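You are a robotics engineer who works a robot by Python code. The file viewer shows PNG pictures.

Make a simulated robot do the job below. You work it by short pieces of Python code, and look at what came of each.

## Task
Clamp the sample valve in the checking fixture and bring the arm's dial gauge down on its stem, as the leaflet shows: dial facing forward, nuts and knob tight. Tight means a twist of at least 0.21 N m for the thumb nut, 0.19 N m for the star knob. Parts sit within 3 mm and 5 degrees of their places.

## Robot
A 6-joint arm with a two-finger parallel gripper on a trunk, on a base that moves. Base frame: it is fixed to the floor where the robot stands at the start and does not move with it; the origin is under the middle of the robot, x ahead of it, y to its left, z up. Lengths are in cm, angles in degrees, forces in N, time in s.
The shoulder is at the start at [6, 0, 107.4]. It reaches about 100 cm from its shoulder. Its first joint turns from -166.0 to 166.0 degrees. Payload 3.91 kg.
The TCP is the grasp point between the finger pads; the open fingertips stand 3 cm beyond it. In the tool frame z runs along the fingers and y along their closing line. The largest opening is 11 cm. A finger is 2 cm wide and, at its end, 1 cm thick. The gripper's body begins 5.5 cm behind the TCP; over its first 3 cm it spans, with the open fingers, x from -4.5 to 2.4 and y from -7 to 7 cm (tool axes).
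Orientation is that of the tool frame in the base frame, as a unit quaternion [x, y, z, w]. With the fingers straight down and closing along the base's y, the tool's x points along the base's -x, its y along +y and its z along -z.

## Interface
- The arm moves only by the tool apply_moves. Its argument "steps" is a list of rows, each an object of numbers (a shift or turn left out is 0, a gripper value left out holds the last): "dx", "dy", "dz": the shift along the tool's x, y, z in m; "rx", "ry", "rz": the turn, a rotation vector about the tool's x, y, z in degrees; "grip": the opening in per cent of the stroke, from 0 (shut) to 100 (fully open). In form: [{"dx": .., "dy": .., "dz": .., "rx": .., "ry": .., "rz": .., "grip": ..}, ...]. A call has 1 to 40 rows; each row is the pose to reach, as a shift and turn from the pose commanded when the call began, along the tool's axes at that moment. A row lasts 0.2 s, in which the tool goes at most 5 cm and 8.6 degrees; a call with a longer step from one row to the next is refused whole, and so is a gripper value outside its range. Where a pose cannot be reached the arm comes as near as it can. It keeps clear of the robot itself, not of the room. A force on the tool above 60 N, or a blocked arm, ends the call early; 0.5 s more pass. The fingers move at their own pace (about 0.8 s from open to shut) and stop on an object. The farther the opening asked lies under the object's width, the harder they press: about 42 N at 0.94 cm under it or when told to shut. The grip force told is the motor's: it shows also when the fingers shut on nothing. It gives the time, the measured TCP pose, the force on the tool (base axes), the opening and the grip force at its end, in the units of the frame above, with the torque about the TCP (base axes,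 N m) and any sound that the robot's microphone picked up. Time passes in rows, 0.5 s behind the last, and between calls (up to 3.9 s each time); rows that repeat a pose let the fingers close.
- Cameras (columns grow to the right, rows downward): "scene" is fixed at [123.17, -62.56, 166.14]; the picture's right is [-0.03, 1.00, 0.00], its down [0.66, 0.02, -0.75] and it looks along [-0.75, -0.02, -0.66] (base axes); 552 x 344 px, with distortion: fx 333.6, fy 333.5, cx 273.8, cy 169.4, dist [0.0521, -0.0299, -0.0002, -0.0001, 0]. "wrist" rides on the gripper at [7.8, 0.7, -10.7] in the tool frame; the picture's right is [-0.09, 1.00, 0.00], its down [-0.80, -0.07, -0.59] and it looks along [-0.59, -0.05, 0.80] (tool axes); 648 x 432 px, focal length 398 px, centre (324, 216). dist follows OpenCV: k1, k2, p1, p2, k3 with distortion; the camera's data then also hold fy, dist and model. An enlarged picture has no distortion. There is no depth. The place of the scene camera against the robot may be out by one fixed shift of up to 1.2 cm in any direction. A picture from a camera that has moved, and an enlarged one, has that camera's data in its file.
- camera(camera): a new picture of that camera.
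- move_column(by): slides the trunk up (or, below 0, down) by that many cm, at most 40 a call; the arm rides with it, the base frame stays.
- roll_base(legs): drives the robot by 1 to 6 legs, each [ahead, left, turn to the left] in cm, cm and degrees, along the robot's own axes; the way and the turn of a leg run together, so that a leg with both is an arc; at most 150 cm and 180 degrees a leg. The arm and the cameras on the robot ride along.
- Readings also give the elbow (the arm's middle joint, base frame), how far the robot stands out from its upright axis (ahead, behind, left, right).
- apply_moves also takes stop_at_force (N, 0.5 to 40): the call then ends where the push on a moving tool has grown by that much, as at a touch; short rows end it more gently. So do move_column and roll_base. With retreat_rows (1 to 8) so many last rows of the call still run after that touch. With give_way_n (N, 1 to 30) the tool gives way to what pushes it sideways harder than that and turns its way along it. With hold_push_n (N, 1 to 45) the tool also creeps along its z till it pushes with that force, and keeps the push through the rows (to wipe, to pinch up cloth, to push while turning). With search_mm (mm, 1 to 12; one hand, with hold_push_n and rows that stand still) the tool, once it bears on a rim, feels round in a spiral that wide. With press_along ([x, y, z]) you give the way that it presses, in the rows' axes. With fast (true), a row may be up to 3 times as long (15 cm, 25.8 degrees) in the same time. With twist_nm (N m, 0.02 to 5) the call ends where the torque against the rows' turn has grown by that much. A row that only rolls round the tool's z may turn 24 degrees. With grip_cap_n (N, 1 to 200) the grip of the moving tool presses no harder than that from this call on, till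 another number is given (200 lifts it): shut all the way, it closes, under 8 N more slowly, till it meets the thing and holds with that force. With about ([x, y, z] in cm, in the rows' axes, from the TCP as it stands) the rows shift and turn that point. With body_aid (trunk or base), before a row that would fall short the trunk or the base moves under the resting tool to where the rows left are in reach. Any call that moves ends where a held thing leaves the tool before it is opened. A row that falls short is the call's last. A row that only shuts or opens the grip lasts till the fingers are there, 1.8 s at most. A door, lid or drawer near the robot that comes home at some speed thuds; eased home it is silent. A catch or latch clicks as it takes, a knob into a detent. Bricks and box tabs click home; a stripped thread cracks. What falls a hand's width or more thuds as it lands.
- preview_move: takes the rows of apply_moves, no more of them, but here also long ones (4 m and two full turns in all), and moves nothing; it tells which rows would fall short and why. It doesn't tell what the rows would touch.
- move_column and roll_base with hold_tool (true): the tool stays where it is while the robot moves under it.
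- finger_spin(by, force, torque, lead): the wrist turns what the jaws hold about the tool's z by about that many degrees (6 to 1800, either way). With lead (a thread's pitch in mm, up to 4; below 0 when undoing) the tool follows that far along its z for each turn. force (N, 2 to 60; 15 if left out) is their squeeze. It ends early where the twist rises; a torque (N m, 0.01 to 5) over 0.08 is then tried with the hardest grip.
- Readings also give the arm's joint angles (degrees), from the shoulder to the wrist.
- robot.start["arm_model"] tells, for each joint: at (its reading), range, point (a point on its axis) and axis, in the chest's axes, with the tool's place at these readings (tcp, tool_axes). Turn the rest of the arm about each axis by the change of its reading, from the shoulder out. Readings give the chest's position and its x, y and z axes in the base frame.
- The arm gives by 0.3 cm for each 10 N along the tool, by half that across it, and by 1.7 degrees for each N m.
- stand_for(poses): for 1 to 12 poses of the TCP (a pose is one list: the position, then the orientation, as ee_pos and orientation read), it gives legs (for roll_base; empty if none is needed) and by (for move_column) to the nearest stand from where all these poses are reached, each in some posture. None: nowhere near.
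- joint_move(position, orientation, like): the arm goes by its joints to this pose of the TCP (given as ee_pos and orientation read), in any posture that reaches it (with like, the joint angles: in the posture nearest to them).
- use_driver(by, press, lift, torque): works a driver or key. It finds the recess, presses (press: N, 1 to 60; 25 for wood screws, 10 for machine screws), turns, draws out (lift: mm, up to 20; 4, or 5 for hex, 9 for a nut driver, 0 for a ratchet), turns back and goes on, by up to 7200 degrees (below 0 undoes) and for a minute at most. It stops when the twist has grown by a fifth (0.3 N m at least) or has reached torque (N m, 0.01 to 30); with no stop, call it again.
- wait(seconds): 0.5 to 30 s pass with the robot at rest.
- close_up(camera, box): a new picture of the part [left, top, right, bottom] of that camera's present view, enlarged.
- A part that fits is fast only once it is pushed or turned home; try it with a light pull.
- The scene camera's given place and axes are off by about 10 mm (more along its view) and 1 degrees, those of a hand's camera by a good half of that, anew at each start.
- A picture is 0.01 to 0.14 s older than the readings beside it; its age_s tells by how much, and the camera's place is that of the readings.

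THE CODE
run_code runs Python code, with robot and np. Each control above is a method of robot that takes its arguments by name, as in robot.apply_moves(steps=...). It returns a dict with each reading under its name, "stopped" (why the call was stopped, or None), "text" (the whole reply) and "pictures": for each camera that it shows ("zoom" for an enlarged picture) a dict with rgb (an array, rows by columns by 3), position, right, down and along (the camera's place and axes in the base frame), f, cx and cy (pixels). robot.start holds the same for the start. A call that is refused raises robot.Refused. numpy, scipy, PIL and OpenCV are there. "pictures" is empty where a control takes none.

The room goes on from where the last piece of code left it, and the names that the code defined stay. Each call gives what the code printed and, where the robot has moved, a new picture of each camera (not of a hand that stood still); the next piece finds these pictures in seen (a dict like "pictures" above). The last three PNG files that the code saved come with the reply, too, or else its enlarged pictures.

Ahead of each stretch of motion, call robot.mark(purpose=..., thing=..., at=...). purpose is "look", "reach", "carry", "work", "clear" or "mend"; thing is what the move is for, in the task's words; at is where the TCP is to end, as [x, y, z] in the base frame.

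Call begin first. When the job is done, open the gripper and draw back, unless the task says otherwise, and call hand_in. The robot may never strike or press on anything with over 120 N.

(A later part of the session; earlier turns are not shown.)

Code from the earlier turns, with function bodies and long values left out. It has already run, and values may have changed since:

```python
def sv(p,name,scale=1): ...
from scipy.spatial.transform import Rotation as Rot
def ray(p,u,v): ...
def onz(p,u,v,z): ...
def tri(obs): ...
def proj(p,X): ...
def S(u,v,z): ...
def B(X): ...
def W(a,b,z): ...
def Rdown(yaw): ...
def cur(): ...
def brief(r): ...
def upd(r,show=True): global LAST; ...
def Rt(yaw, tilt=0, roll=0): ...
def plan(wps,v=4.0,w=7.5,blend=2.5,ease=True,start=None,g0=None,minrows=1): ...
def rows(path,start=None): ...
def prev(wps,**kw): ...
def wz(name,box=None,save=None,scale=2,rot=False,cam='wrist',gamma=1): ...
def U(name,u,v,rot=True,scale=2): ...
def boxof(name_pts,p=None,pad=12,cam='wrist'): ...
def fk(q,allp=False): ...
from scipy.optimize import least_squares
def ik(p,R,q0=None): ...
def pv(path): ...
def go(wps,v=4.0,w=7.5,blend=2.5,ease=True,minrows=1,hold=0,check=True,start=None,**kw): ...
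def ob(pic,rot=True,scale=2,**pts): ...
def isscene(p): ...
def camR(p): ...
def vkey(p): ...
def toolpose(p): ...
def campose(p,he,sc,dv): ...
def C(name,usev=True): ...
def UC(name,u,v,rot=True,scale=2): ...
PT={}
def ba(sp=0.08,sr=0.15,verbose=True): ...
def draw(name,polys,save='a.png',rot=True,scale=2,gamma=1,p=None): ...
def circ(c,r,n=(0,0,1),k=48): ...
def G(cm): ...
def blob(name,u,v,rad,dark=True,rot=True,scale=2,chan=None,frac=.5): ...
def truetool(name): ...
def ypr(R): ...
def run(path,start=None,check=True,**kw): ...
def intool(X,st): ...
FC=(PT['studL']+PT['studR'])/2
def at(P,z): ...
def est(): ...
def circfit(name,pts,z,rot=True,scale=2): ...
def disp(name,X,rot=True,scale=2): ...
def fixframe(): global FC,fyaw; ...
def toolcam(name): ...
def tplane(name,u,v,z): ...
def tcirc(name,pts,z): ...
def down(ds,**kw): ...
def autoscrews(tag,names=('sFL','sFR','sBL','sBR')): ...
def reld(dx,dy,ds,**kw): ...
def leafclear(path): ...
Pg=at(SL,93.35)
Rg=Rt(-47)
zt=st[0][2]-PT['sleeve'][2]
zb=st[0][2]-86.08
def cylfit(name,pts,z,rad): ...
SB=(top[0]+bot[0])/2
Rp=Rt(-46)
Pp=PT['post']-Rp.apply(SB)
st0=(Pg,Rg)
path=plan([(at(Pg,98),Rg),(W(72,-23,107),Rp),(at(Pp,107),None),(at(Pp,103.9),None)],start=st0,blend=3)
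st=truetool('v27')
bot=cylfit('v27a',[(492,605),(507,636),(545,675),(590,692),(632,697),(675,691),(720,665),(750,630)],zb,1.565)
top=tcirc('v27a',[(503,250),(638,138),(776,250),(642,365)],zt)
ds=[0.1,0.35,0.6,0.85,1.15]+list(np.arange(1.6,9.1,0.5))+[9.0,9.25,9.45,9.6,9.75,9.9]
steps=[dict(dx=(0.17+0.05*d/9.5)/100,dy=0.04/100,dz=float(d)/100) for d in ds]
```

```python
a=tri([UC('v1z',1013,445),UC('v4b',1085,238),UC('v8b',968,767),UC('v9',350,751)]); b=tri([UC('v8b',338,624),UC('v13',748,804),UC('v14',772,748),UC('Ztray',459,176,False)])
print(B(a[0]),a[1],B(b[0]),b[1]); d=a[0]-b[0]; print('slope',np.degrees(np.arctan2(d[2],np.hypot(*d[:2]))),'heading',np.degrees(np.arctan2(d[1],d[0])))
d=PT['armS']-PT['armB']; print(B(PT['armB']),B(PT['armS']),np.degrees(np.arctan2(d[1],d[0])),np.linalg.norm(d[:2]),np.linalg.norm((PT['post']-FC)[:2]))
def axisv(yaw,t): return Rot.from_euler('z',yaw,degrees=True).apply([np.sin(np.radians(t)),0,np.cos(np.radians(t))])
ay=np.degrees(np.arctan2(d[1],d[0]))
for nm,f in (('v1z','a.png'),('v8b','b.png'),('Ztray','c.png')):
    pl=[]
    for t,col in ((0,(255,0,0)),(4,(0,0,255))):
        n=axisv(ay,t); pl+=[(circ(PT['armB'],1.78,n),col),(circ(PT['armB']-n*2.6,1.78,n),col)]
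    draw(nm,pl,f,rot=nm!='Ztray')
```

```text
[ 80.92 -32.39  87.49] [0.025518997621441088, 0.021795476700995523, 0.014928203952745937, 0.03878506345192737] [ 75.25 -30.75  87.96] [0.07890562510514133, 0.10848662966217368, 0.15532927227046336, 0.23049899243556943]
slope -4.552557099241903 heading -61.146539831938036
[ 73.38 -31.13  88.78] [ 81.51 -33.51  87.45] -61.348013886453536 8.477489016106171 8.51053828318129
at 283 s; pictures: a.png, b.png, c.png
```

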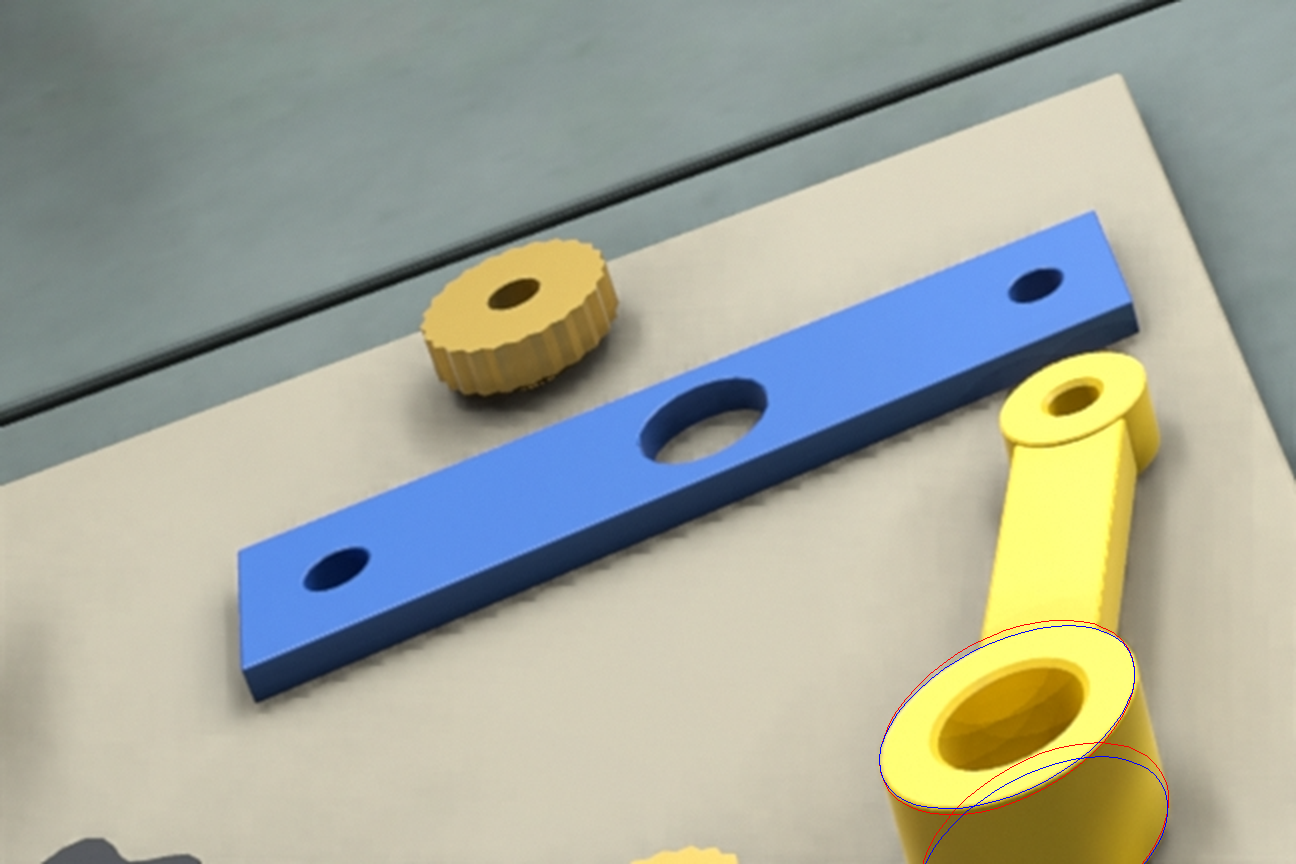

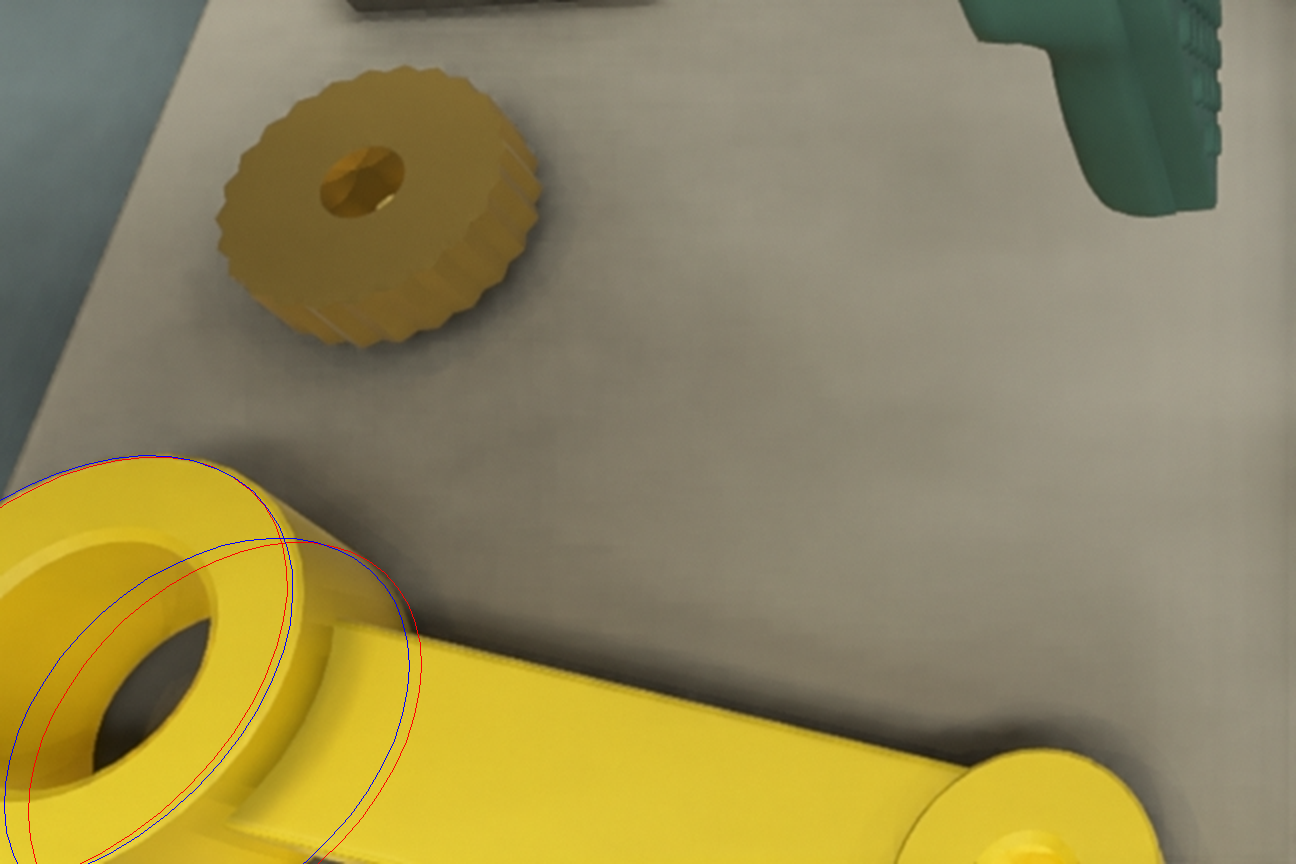

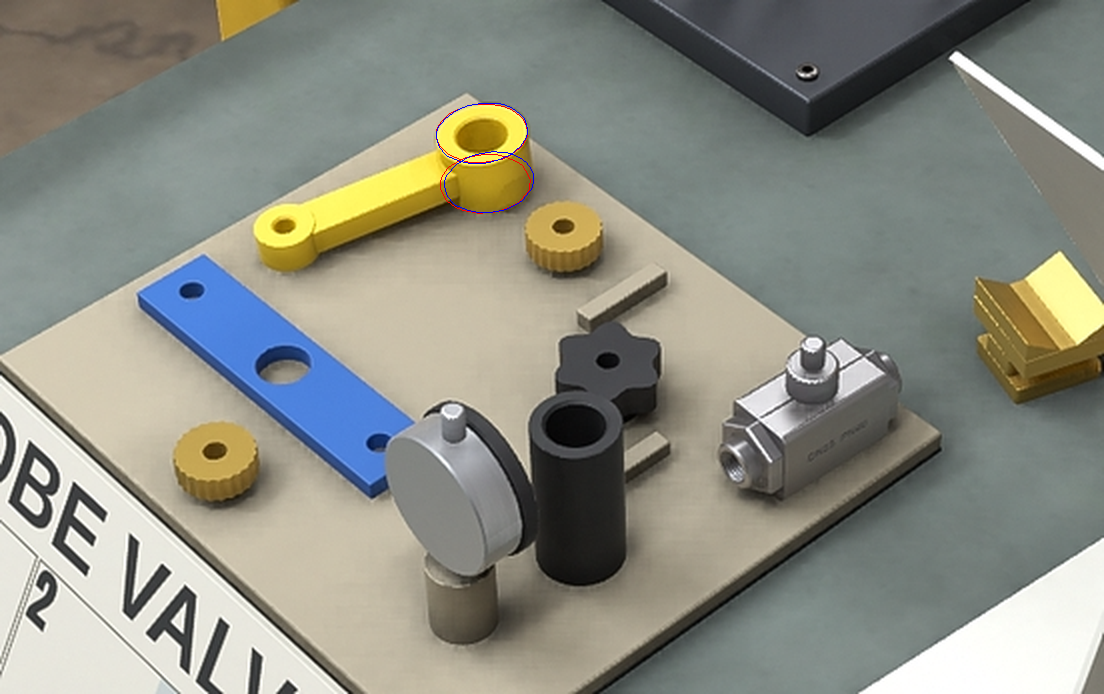

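```python
st=est(); y=ypr(st[1]); st=(st[0],Rt(y[0],y[1]*.7,y[2]*.7))
robot.mark(purpose='clear',thing='spacer sleeve',at=list(at(st[0],101.5)))
r=run([(st[0],st[1],G(5.2))],st)
def leanR(yaw,t): return Rot.from_rotvec(np.radians(t)*np.array([-np.sin(np.radians(yaw)),np.cos(np.radians(yaw)),0]))
nA=axisv(ay,4.55); Ra=leanR(ay,4.55)*Rt(-53); print(Ra.apply([0,0,1]),nA)
robot.mark(purpose='reach',thing='gauge arm',at=list(PT['armB']+1.1*nA))
path=plan([(at(st[0],102.5),st[1]),(W(67,-32,102.5),Ra),(PT['armB']+9*nA,Ra),(PT['armB']+5*nA,None)],start=st,blend=2.5)
r=run(path,st)
wz('v29',None,'a.png',2,True)
wz('v29a',[215,95,455,290],'b.png',2,True)
wz('fx',[235,80,345,163],'c.png',2,False,cam='scene')
```

```text
time_s=283.6; ee_pos=[17.53, -64.82, 94.31]; orientation=[0.393, 0.92, 0.0, 0.001]; contact_force=[-0.5, -0.2, 0.2]; wrist_torque=[-0.03, 0.04, -0.03]; grip_width=5.23; finger_force=0.0; joint angles=[11.7, 38.4, 0.0, 97.4, 0.0, 44.0, -11.0]; stopped=None
   bench [ 58.23 -33.44  94.31]
    mean force: [0.13, 0.03, 1.17] | joints allow a turn about the tool's z of: [180.0, -160.0]
[-0.04  0.07 -1.  ] [ 0.04 -0.07  1.  ]
time_s=285.9; ee_pos=[30.02, -74.05, 93.8]; orientation=[0.444, 0.895, 0.021, -0.033]; contact_force=[-0.4, 0.4, 0.4]; wrist_torque=[0.01, 0.02, -0.04]; grip_width=5.23; finger_force=0.1; joint angles=[6.5, 53.6, 0.0, 66.8, 0.7, 64.0, 0.5]; stopped=None
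   bench [ 73.59 -31.13  93.8 ]
    joints allow a turn about the tool's z of: [170.0, -170.0]
at 286 s; pictures: scene, wrist, a.png, b.png, c.png
```

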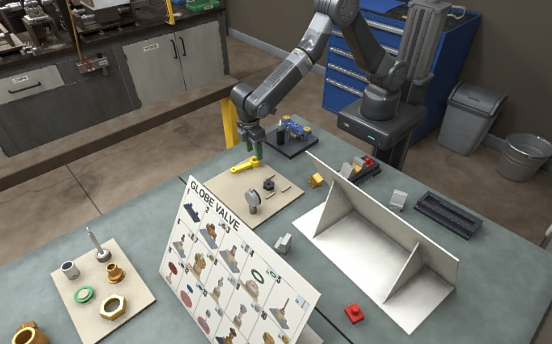

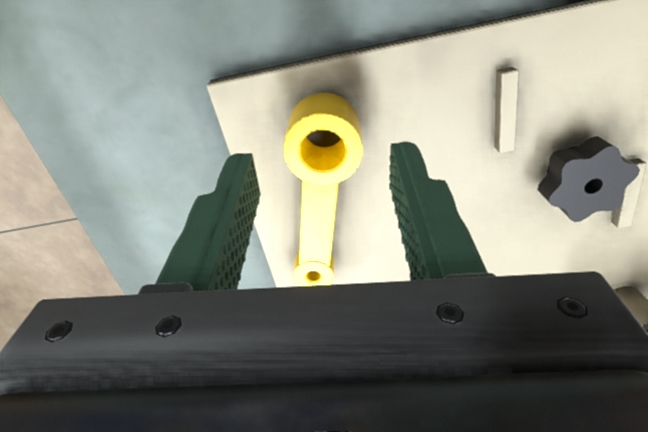

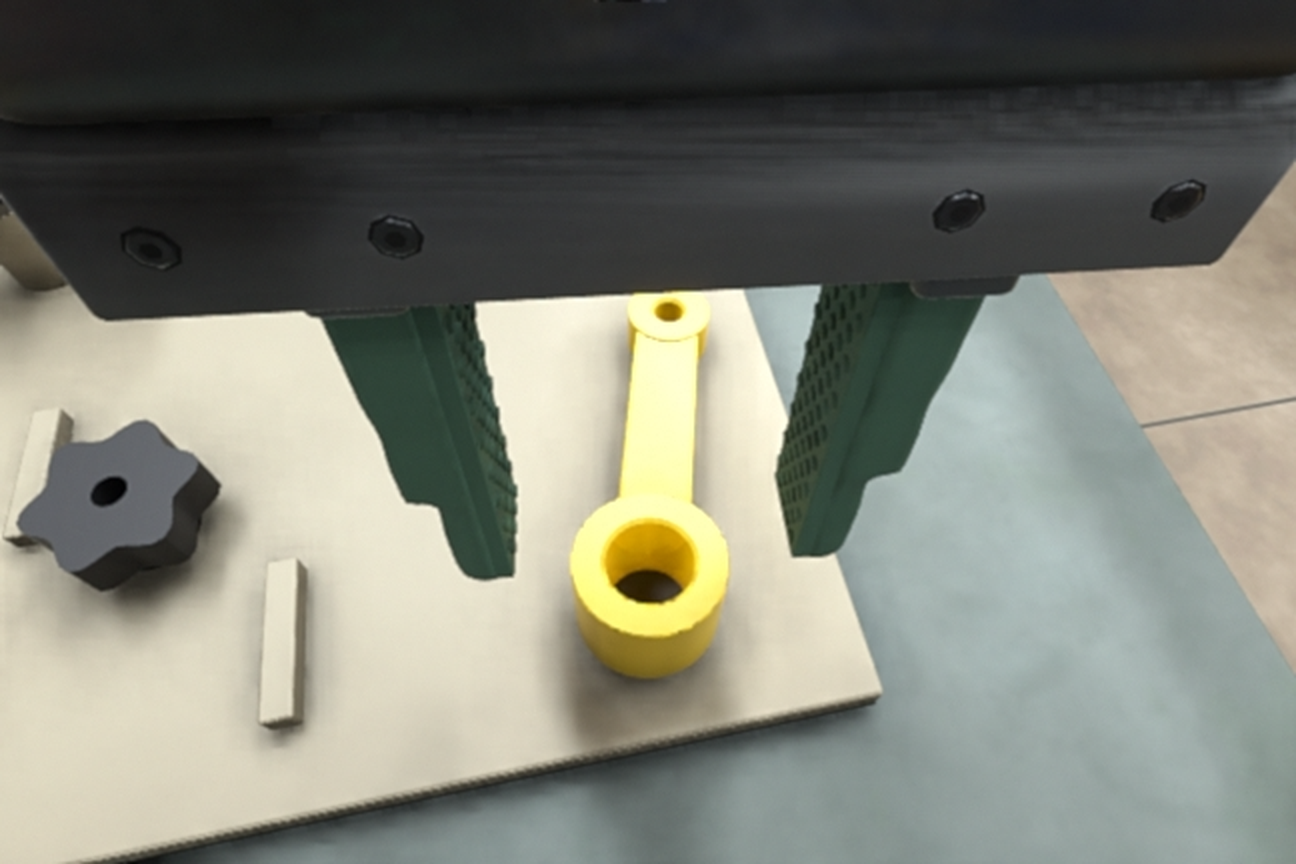

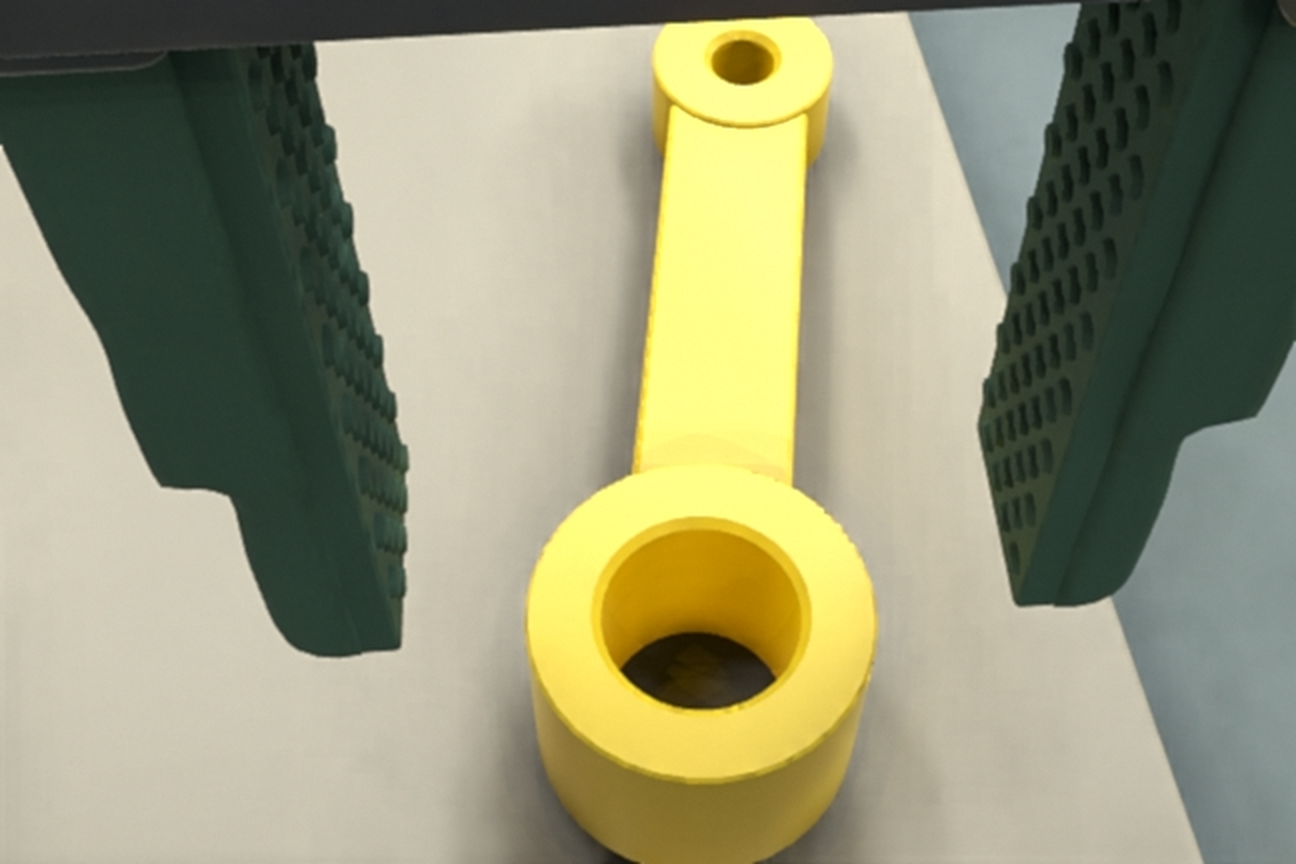

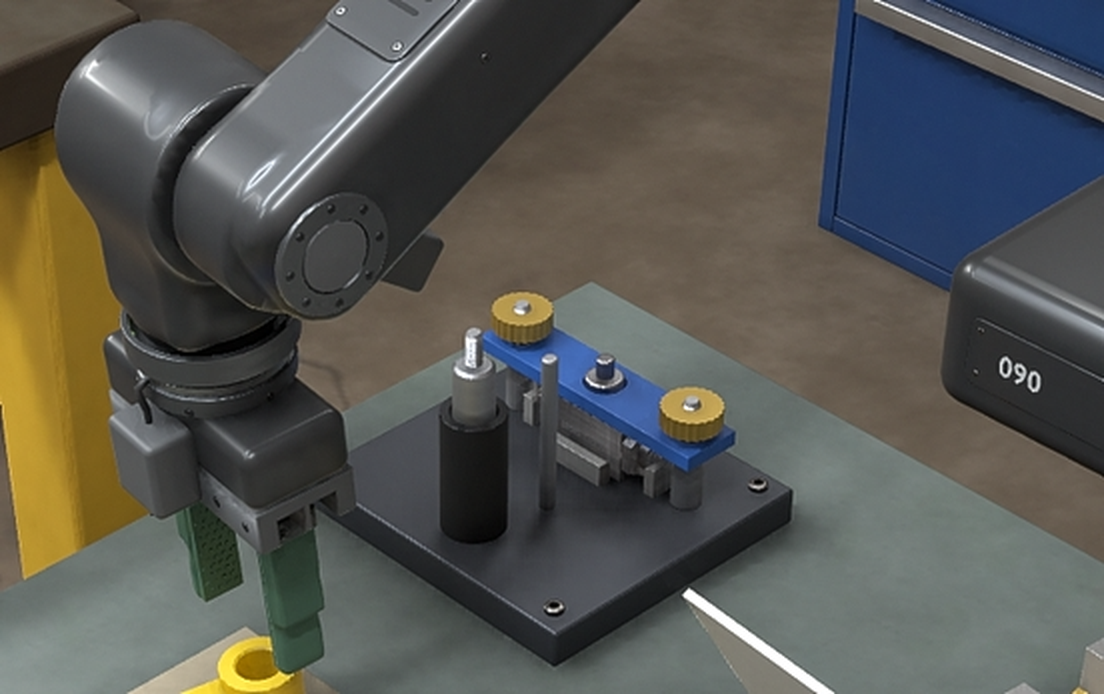

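```python
def circ3(name,pts,c0,n):
    X=[]
    for u,v in pts:
        o,d=ray(*UC(name,u,v)); X.append(o+d*((c0-o)@n)/(d@n))
    X=np.array(X); a=np.cross(n,[0,1,0]);a/=np.linalg.norm(a);b=np.cross(n,a); Y=np.c_[(X-c0)@a,(X-c0)@b]
    s=np.linalg.lstsq(np.c_[2*Y,np.ones(len(Y))],(Y**2).sum(1),rcond=None)[0]; return c0+s[0]*a+s[1]*b,np.sqrt(s[2]+s[:2]@s[:2])
c=circ3('v29a',[(592,615),(700,517),(811,615),(703,712)],PT['armB'],nA); print(B(c[0]),c[1])
ob('v29a',armB=disp('v29a',c[0]),armS=(743,57)); ob('v29',knob=(109,491))
c14=circ3('v1z',[(931,737),(1040,659),(1089,688),(978,773)],PT['armB'],nA); ob('v1z',armB=disp('v1z',c14[0]))
ba(verbose=False); st=truetool('v29'); print(B(st[0]),ypr(st[1]),ypr(Ra),B(PT['armB']),B(PT['armS']))
d=PT['armS']-PT['armB']; ay=np.degrees(np.arctan2(d[1],d[0])); print(ay)
nA=axisv(ay,4.55); Ra=leanR(ay,4.55)*Rt(-53)
draw('v29a',[circ(PT['armB'],1.8,nA),circ(PT['armB']-2.58*nA,1.8,nA),circ(PT['armB']-2.58*nA,1.12,nA),circ(PT['armS'],1.2,nA)],'c.png')
Pg=PT['armB']+1.05*nA
path=plan([(Pg+2.5*nA,Ra),(Pg,Ra)],v=2.0,start=st)+[(Pg,Ra,0)]
robot.mark(purpose='reach',thing='gauge arm',at=list(Pg))
r=run(path,st)
wz('v30',None,'a.png',2,True)
wz('v30a',[215,110,455,290],'b.png',2,True)
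```

```text
[ 73.49 -31.2   88.77] 1.100449883833444
[ 73.62 -31.17  93.79] [-52.73  -4.47   0.55] [-52.97  -4.5    0.66] [ 73.41 -31.14  88.75] [ 81.52 -33.52  87.45]
-61.342747122958016
time_s=288.3; ee_pos=[29.81, -73.9, 89.87]; orientation=[0.446, 0.894, 0.026, -0.032]; contact_force=[0.1, -0.2, 1.5]; wrist_torque=[0.01, 0.0, -0.01]; grip_width=3.47; finger_force=42.3; joint angles=[6.7, 56.9, 0.0, 67.7, 1.2, 59.8, 0.3]; stopped=None
   bench [ 73.33 -31.18  89.87]
    joints allow a turn about the tool's z of: [170.0, -170.0]
at 288 s; pictures: scene, wrist, c.png, a.png, b.png
```

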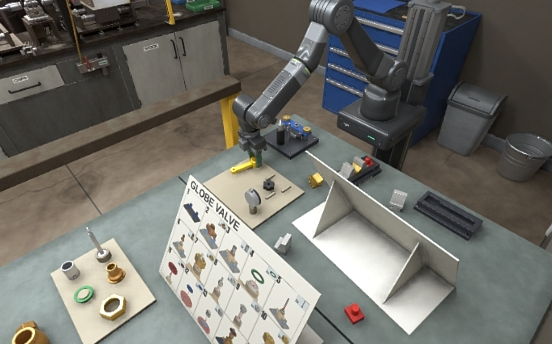

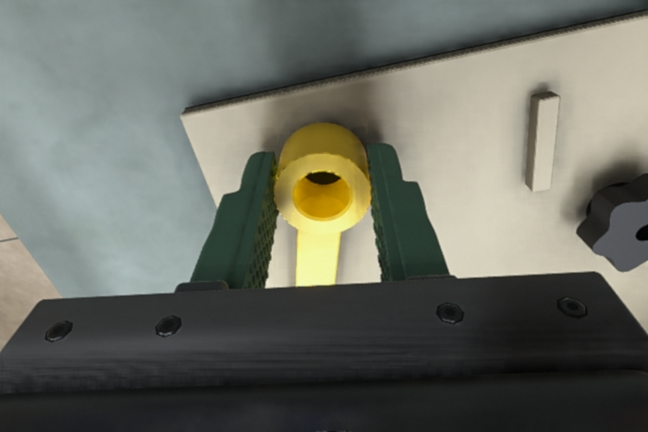

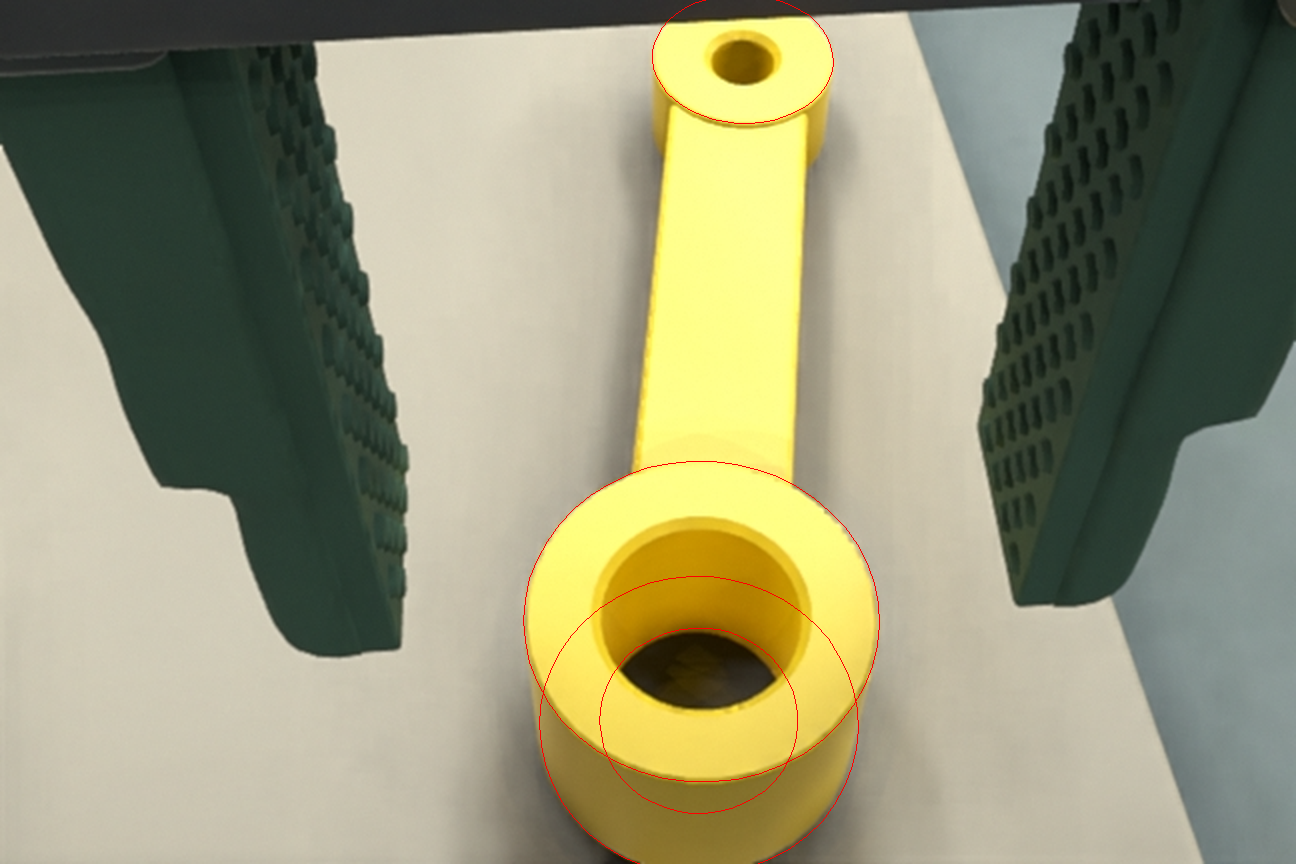

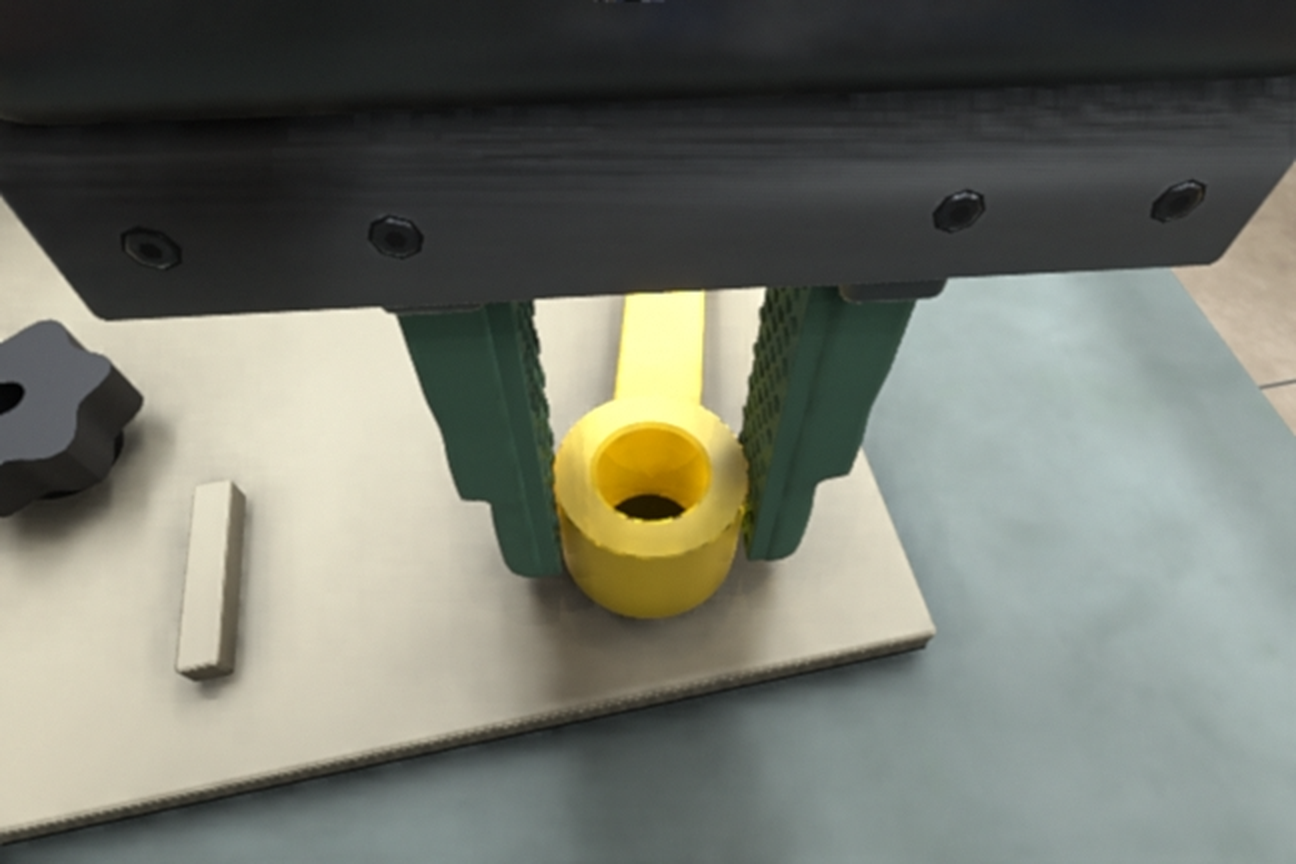

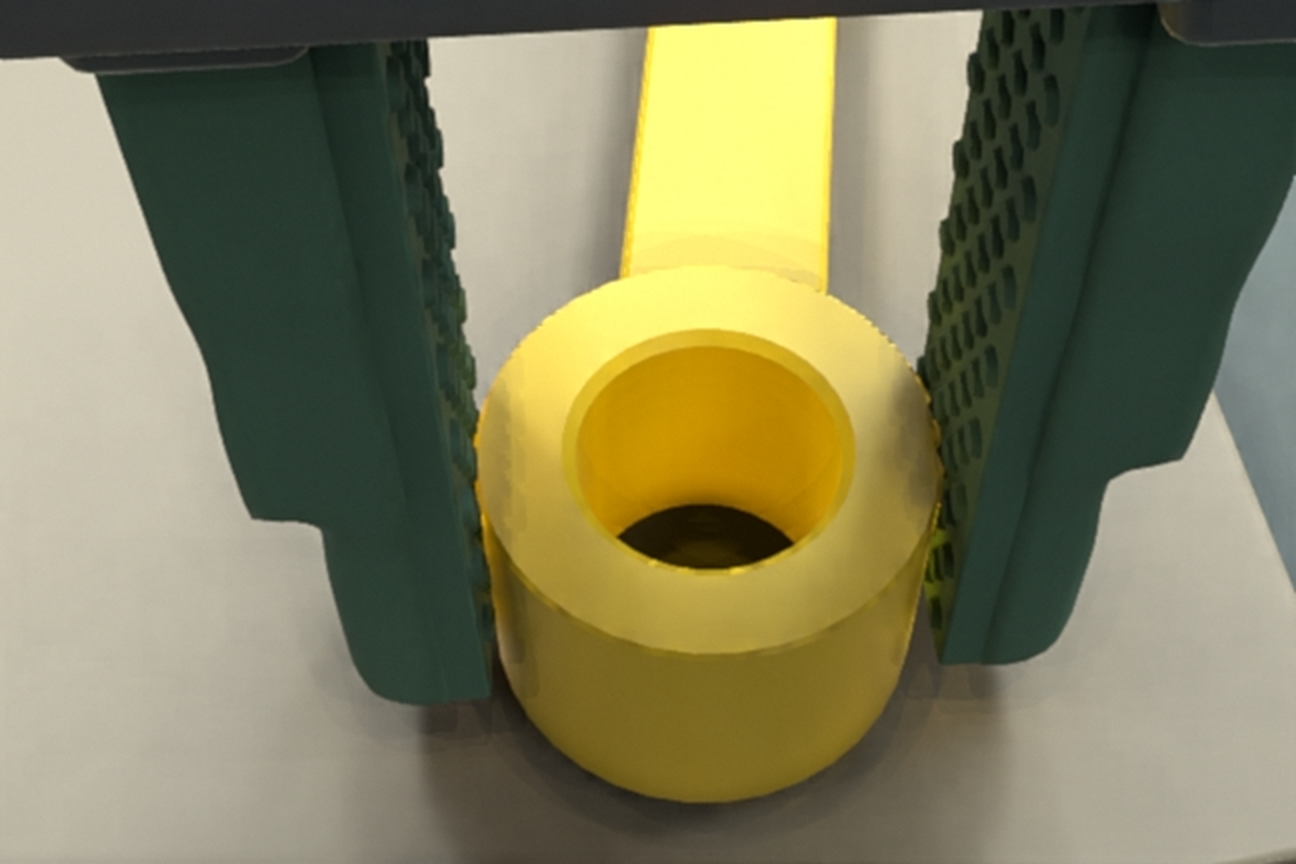

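```python
ring=[(561,450),(707,329),(855,450),(709,574)]
for z in (1.0,1.1,1.2): print(tcirc('v30a',ring,z)[:2])
st=est(); print(B(st[0]),ypr(st[1]),intool(PT['armB'],st),intool(PT['armS'],st))
AH=tcirc('v30a',ring,1.1)[0]
e=[tplane('v30a',*uv,1.8) for uv in ((622,275),(648,28),(826,290),(836,18))]; dd=(e[1]-e[0])+(e[3]-e[2]); print('bar heading in tool',np.degrees(np.arctan2(dd[1],-dd[0])))
st0=(Pg,Ra); Rp=Rt(-209.7); Pp=PT['post']-Rp.apply(AH)
robot.mark(purpose='carry',thing='gauge arm',at=list(at(Pp,97.0)))
path=plan([(Pg+[0,0,3.5],Ra),(W(72,-32,101),Rt(-100)),(W(64,-33,103.3),Rt(-160)),(at(Pp,103.3),Rp),(at(Pp,100.2),None)],start=st0,blend=2.5,w=8.3)
r=run(path,st0)
wz('v31',None,'a.png',2,True)
wz('v31a',[215,110,455,290],'b.png',2,True)
wz('fx',[235,80,345,163],'c.png',2,False,cam='scene')
```

```text
(array([0.08, 0.  , 1.  ]), np.float64(1.1113320187906237))
(array([ 0.01, -0.  ,  1.1 ]), np.float64(1.1205346230091522))
(array([-0.06, -0.01,  1.2 ]), np.float64(1.1297372272276796))
[ 73.41 -31.18  89.85] [-52.97  -4.52   0.98] [-0.07  0.02  1.1 ] [-8.51 -1.22  1.71]
bar heading in tool -8.355842320028845
time_s=293.3; ee_pos=[17.56, -64.8, 100.17]; orientation=[0.967, -0.254, -0.001, -0.003]; contact_force=[0.9, 0.1, -1.5]; wrist_torque=[-0.05, -0.03, -0.01]; grip_width=3.47; finger_force=41.6; joint angles=[11.7, 32.3, 0.0, 94.8, 0.2, 53.1, 152.3]; stopped=None
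   bench [ 58.24 -33.4  100.17]
    joints allow a turn about the tool's z of: [20.0, -320.0]
at 293 s; pictures: scene, wrist, a.png, b.png, c.png
```

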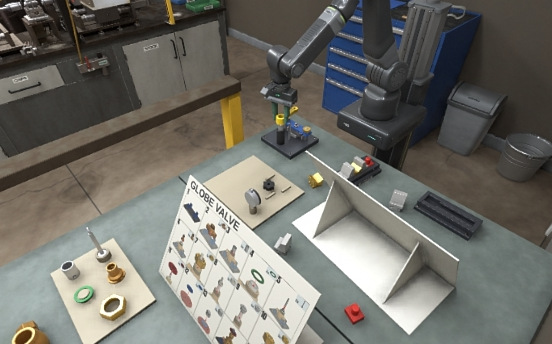

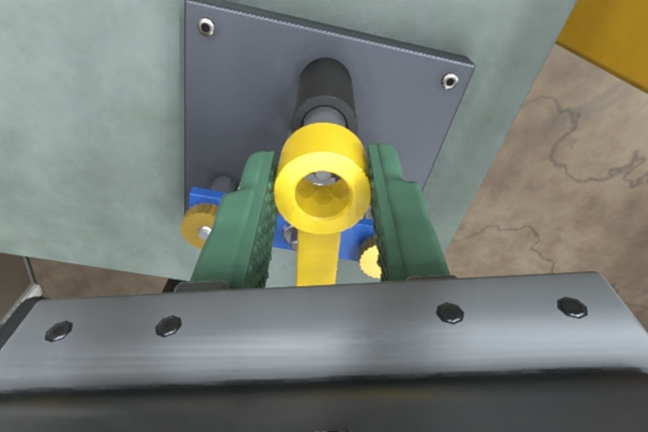

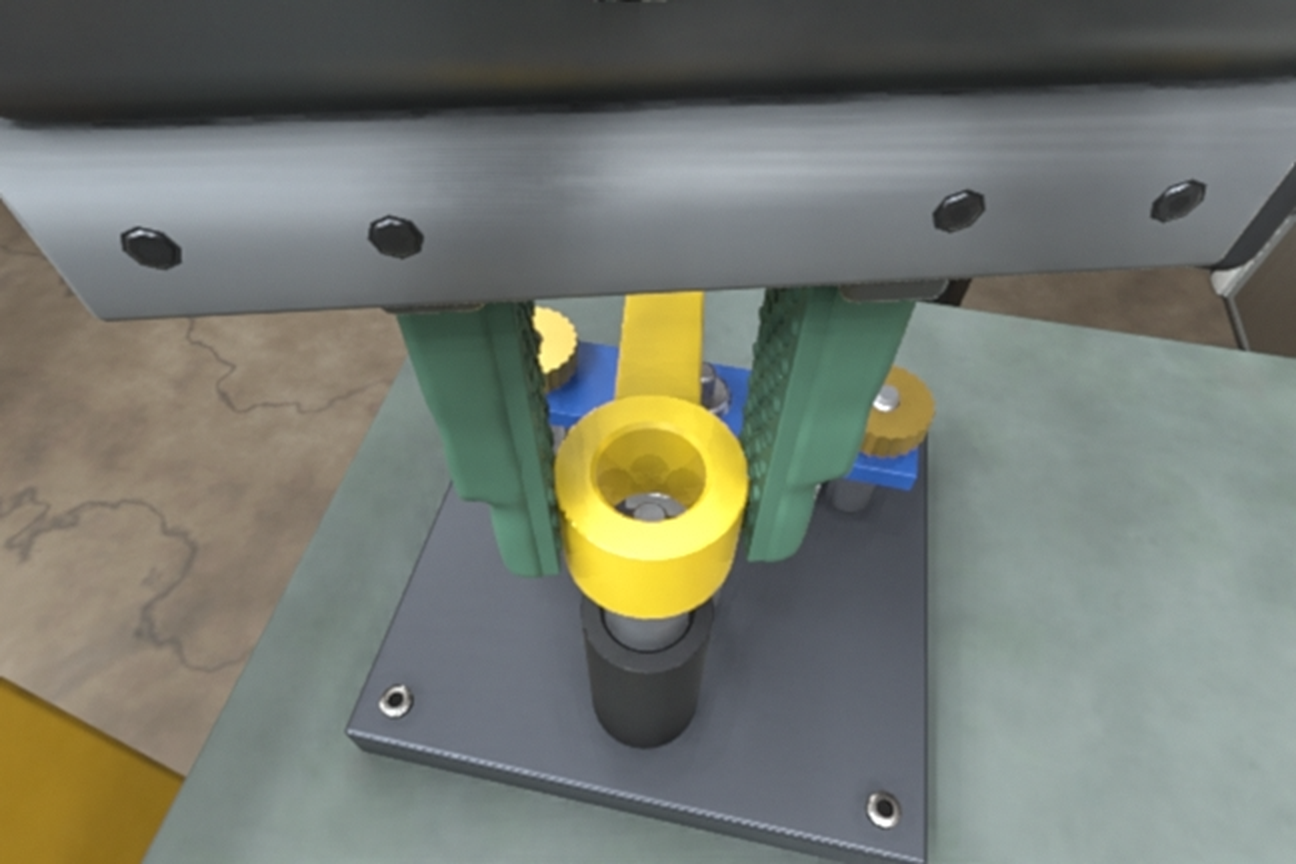

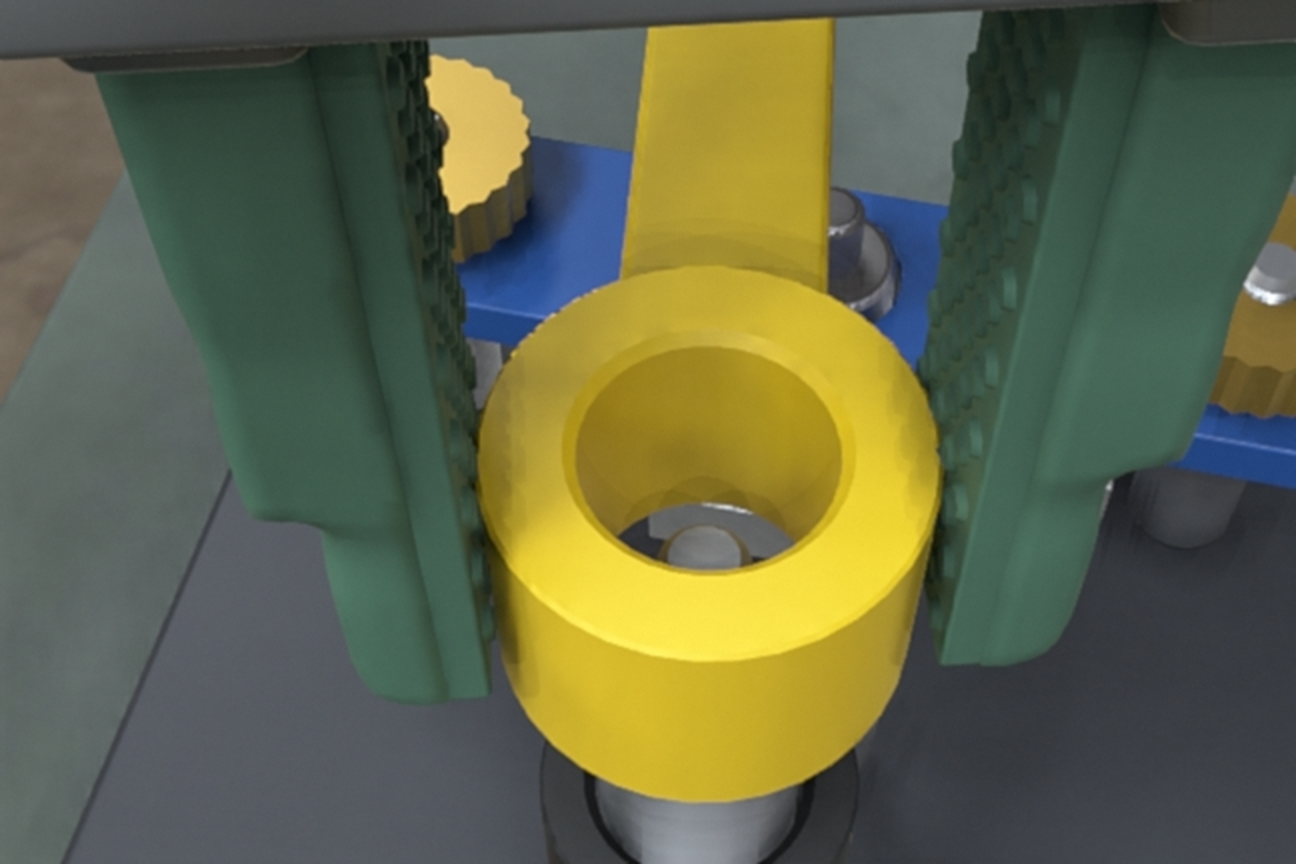

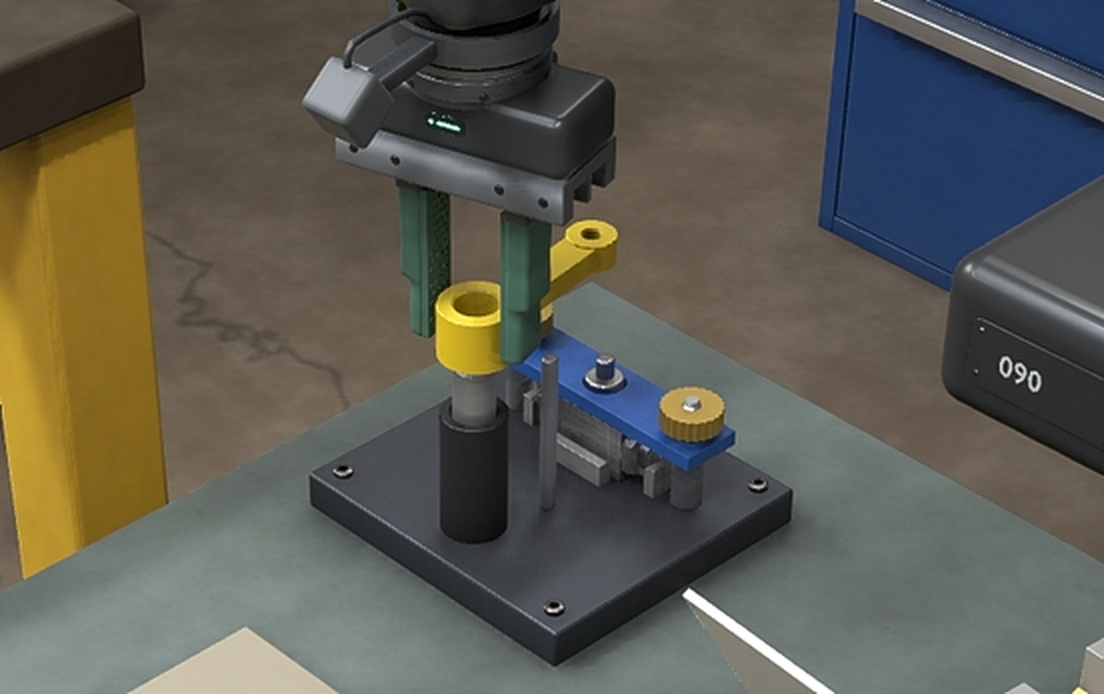

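```python
autoscrews('v31',('sBL','sBR')); ob('v31a',studL=(1276,263))
ba(verbose=False); fixframe(); st=truetool('v31'); print(B(st[0]),ypr(st[1]))
print('post shoulder in tool',intool(at(PT['post'],96.0),st),'tip',intool(PT['post'],st),'boss',AH)
X=[st[0]+st[1].apply(v) for v in ([0.01,0,1.1],[0.01-8.5*np.cos(np.radians(8.35)),-8.5*np.sin(np.radians(8.35)),1.73])]
draw('v31a',[circ(PT['post'],0.3),circ(at(PT['post'],93.35),1.565),circ(X[0],1.12)],'a.png')
draw('fx',[circ(X[0],1.78),circ(X[1],1.2)],'b.png',rot=False)
```

```text
sBL [650. 568.] ((655.0, 531.5), array([103.71, 125.96])) expected size 100
sBR [647. 432.] ((657.2, 393.4), array([ 93.04, 112.17])) expected size 93
[ 58.03 -33.48 100.15] [150.56   0.02  -0.33]
post shoulder in tool [0.17 0.05 4.15] tip [0.17 0.04 2.54] boss [ 0.01 -0.    1.1 ]
at 293 s; pictures: a.png, b.png
```

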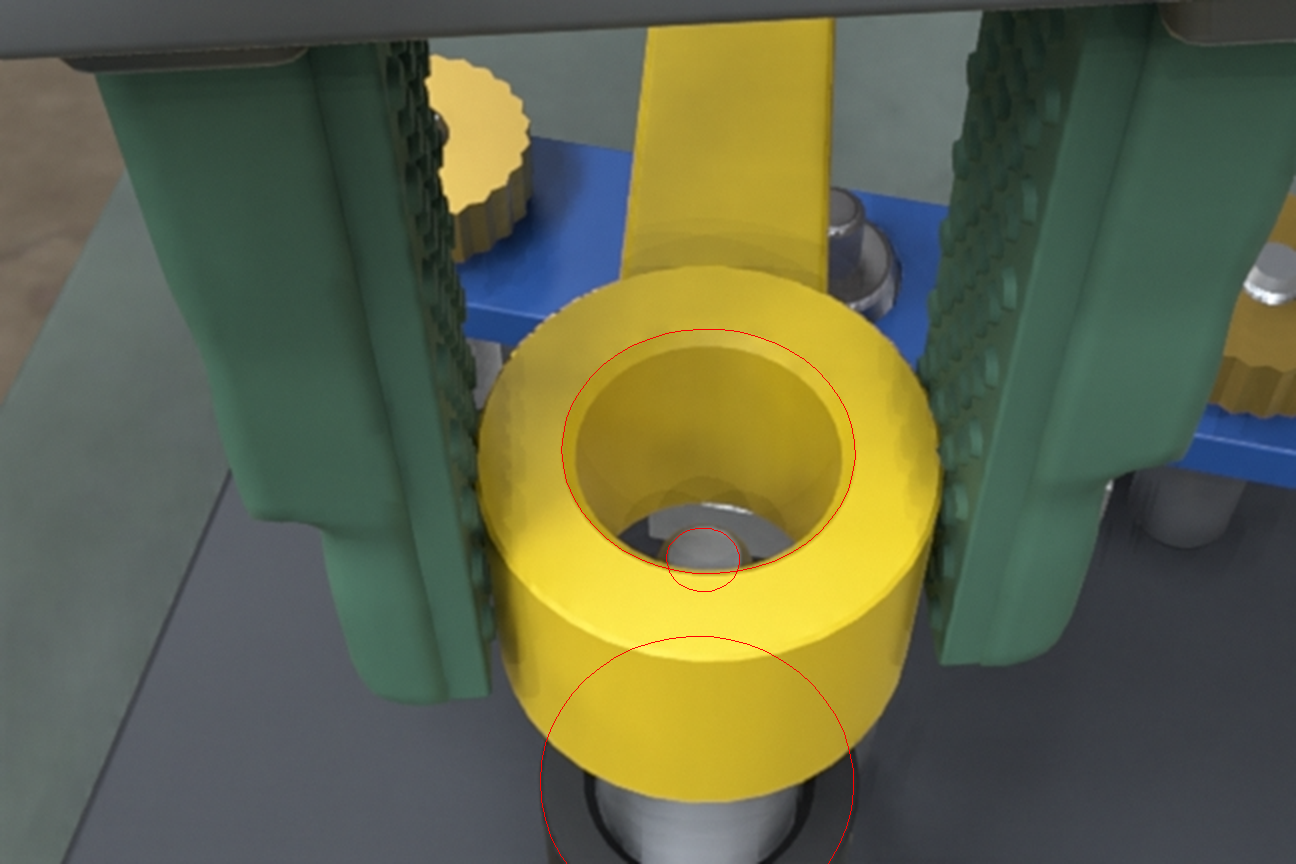

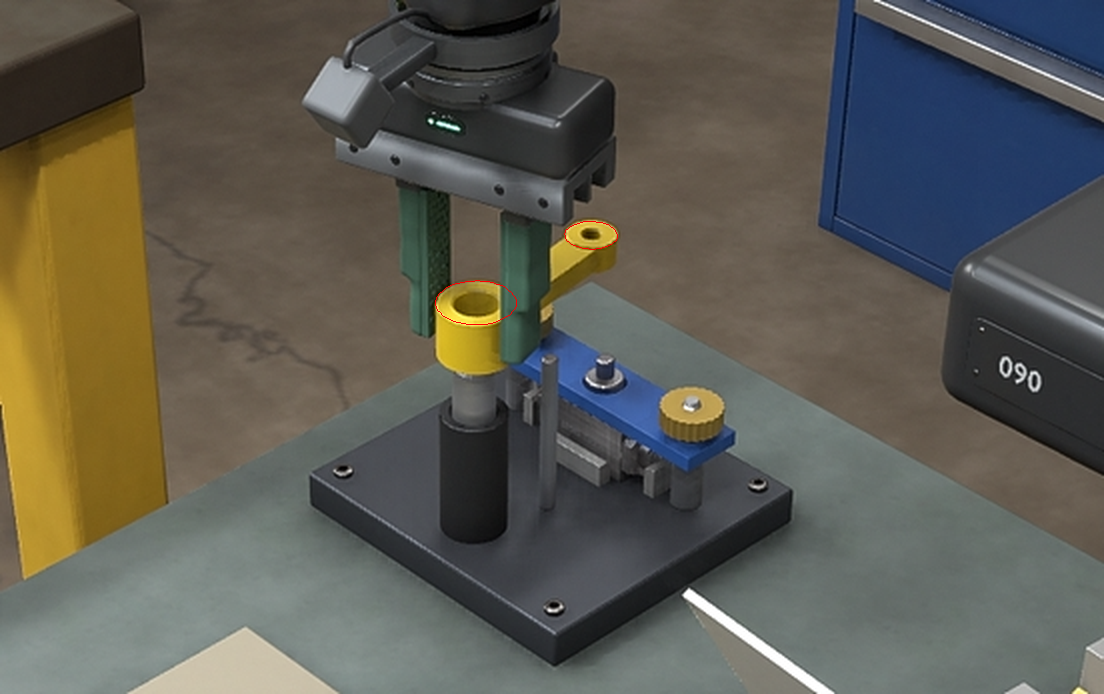

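```python
robot.mark(purpose='carry',thing='gauge arm',at=list(at(PT['post'],97.0)))
r=reld(0.15,0.04,[0.1,0.3,0.5,0.75,1.05,1.45,1.9,2.3,2.65,2.9,3.1,3.25,3.4,3.55],stop_at_force=9)
wz('v32',None,'a.png',2,True)
wz('fx',[235,80,345,163],'c.png',2,False,cam='scene')
```

```text
time_s=296.6; ee_pos=[17.62, -64.83, 97.16]; orientation=[0.967, -0.254, -0.001, -0.002]; contact_force=[-2.4, -0.4, -0.9]; wrist_torque=[-0.01, -0.01, 0.02]; grip_width=3.47; finger_force=41.4; joint angles=[11.5, 35.5, 0.0, 95.9, 0.2, 48.7, 152.4]; stopped=stopped in row 14: the force on the tool changed by as much as was asked; the commanded pose now lies on the row's line, as far along as the tool got
   bench [ 58.3  -33.38  97.16]
    joints allow a turn about the tool's z of: [20.0, -320.0] | stopped in row 14: the force on the tool changed by as much as was asked; the commanded pose now lies on the row's line, as far along as the tool got
at 297 s; pictures: scene, wrist, a.png, c.png
```

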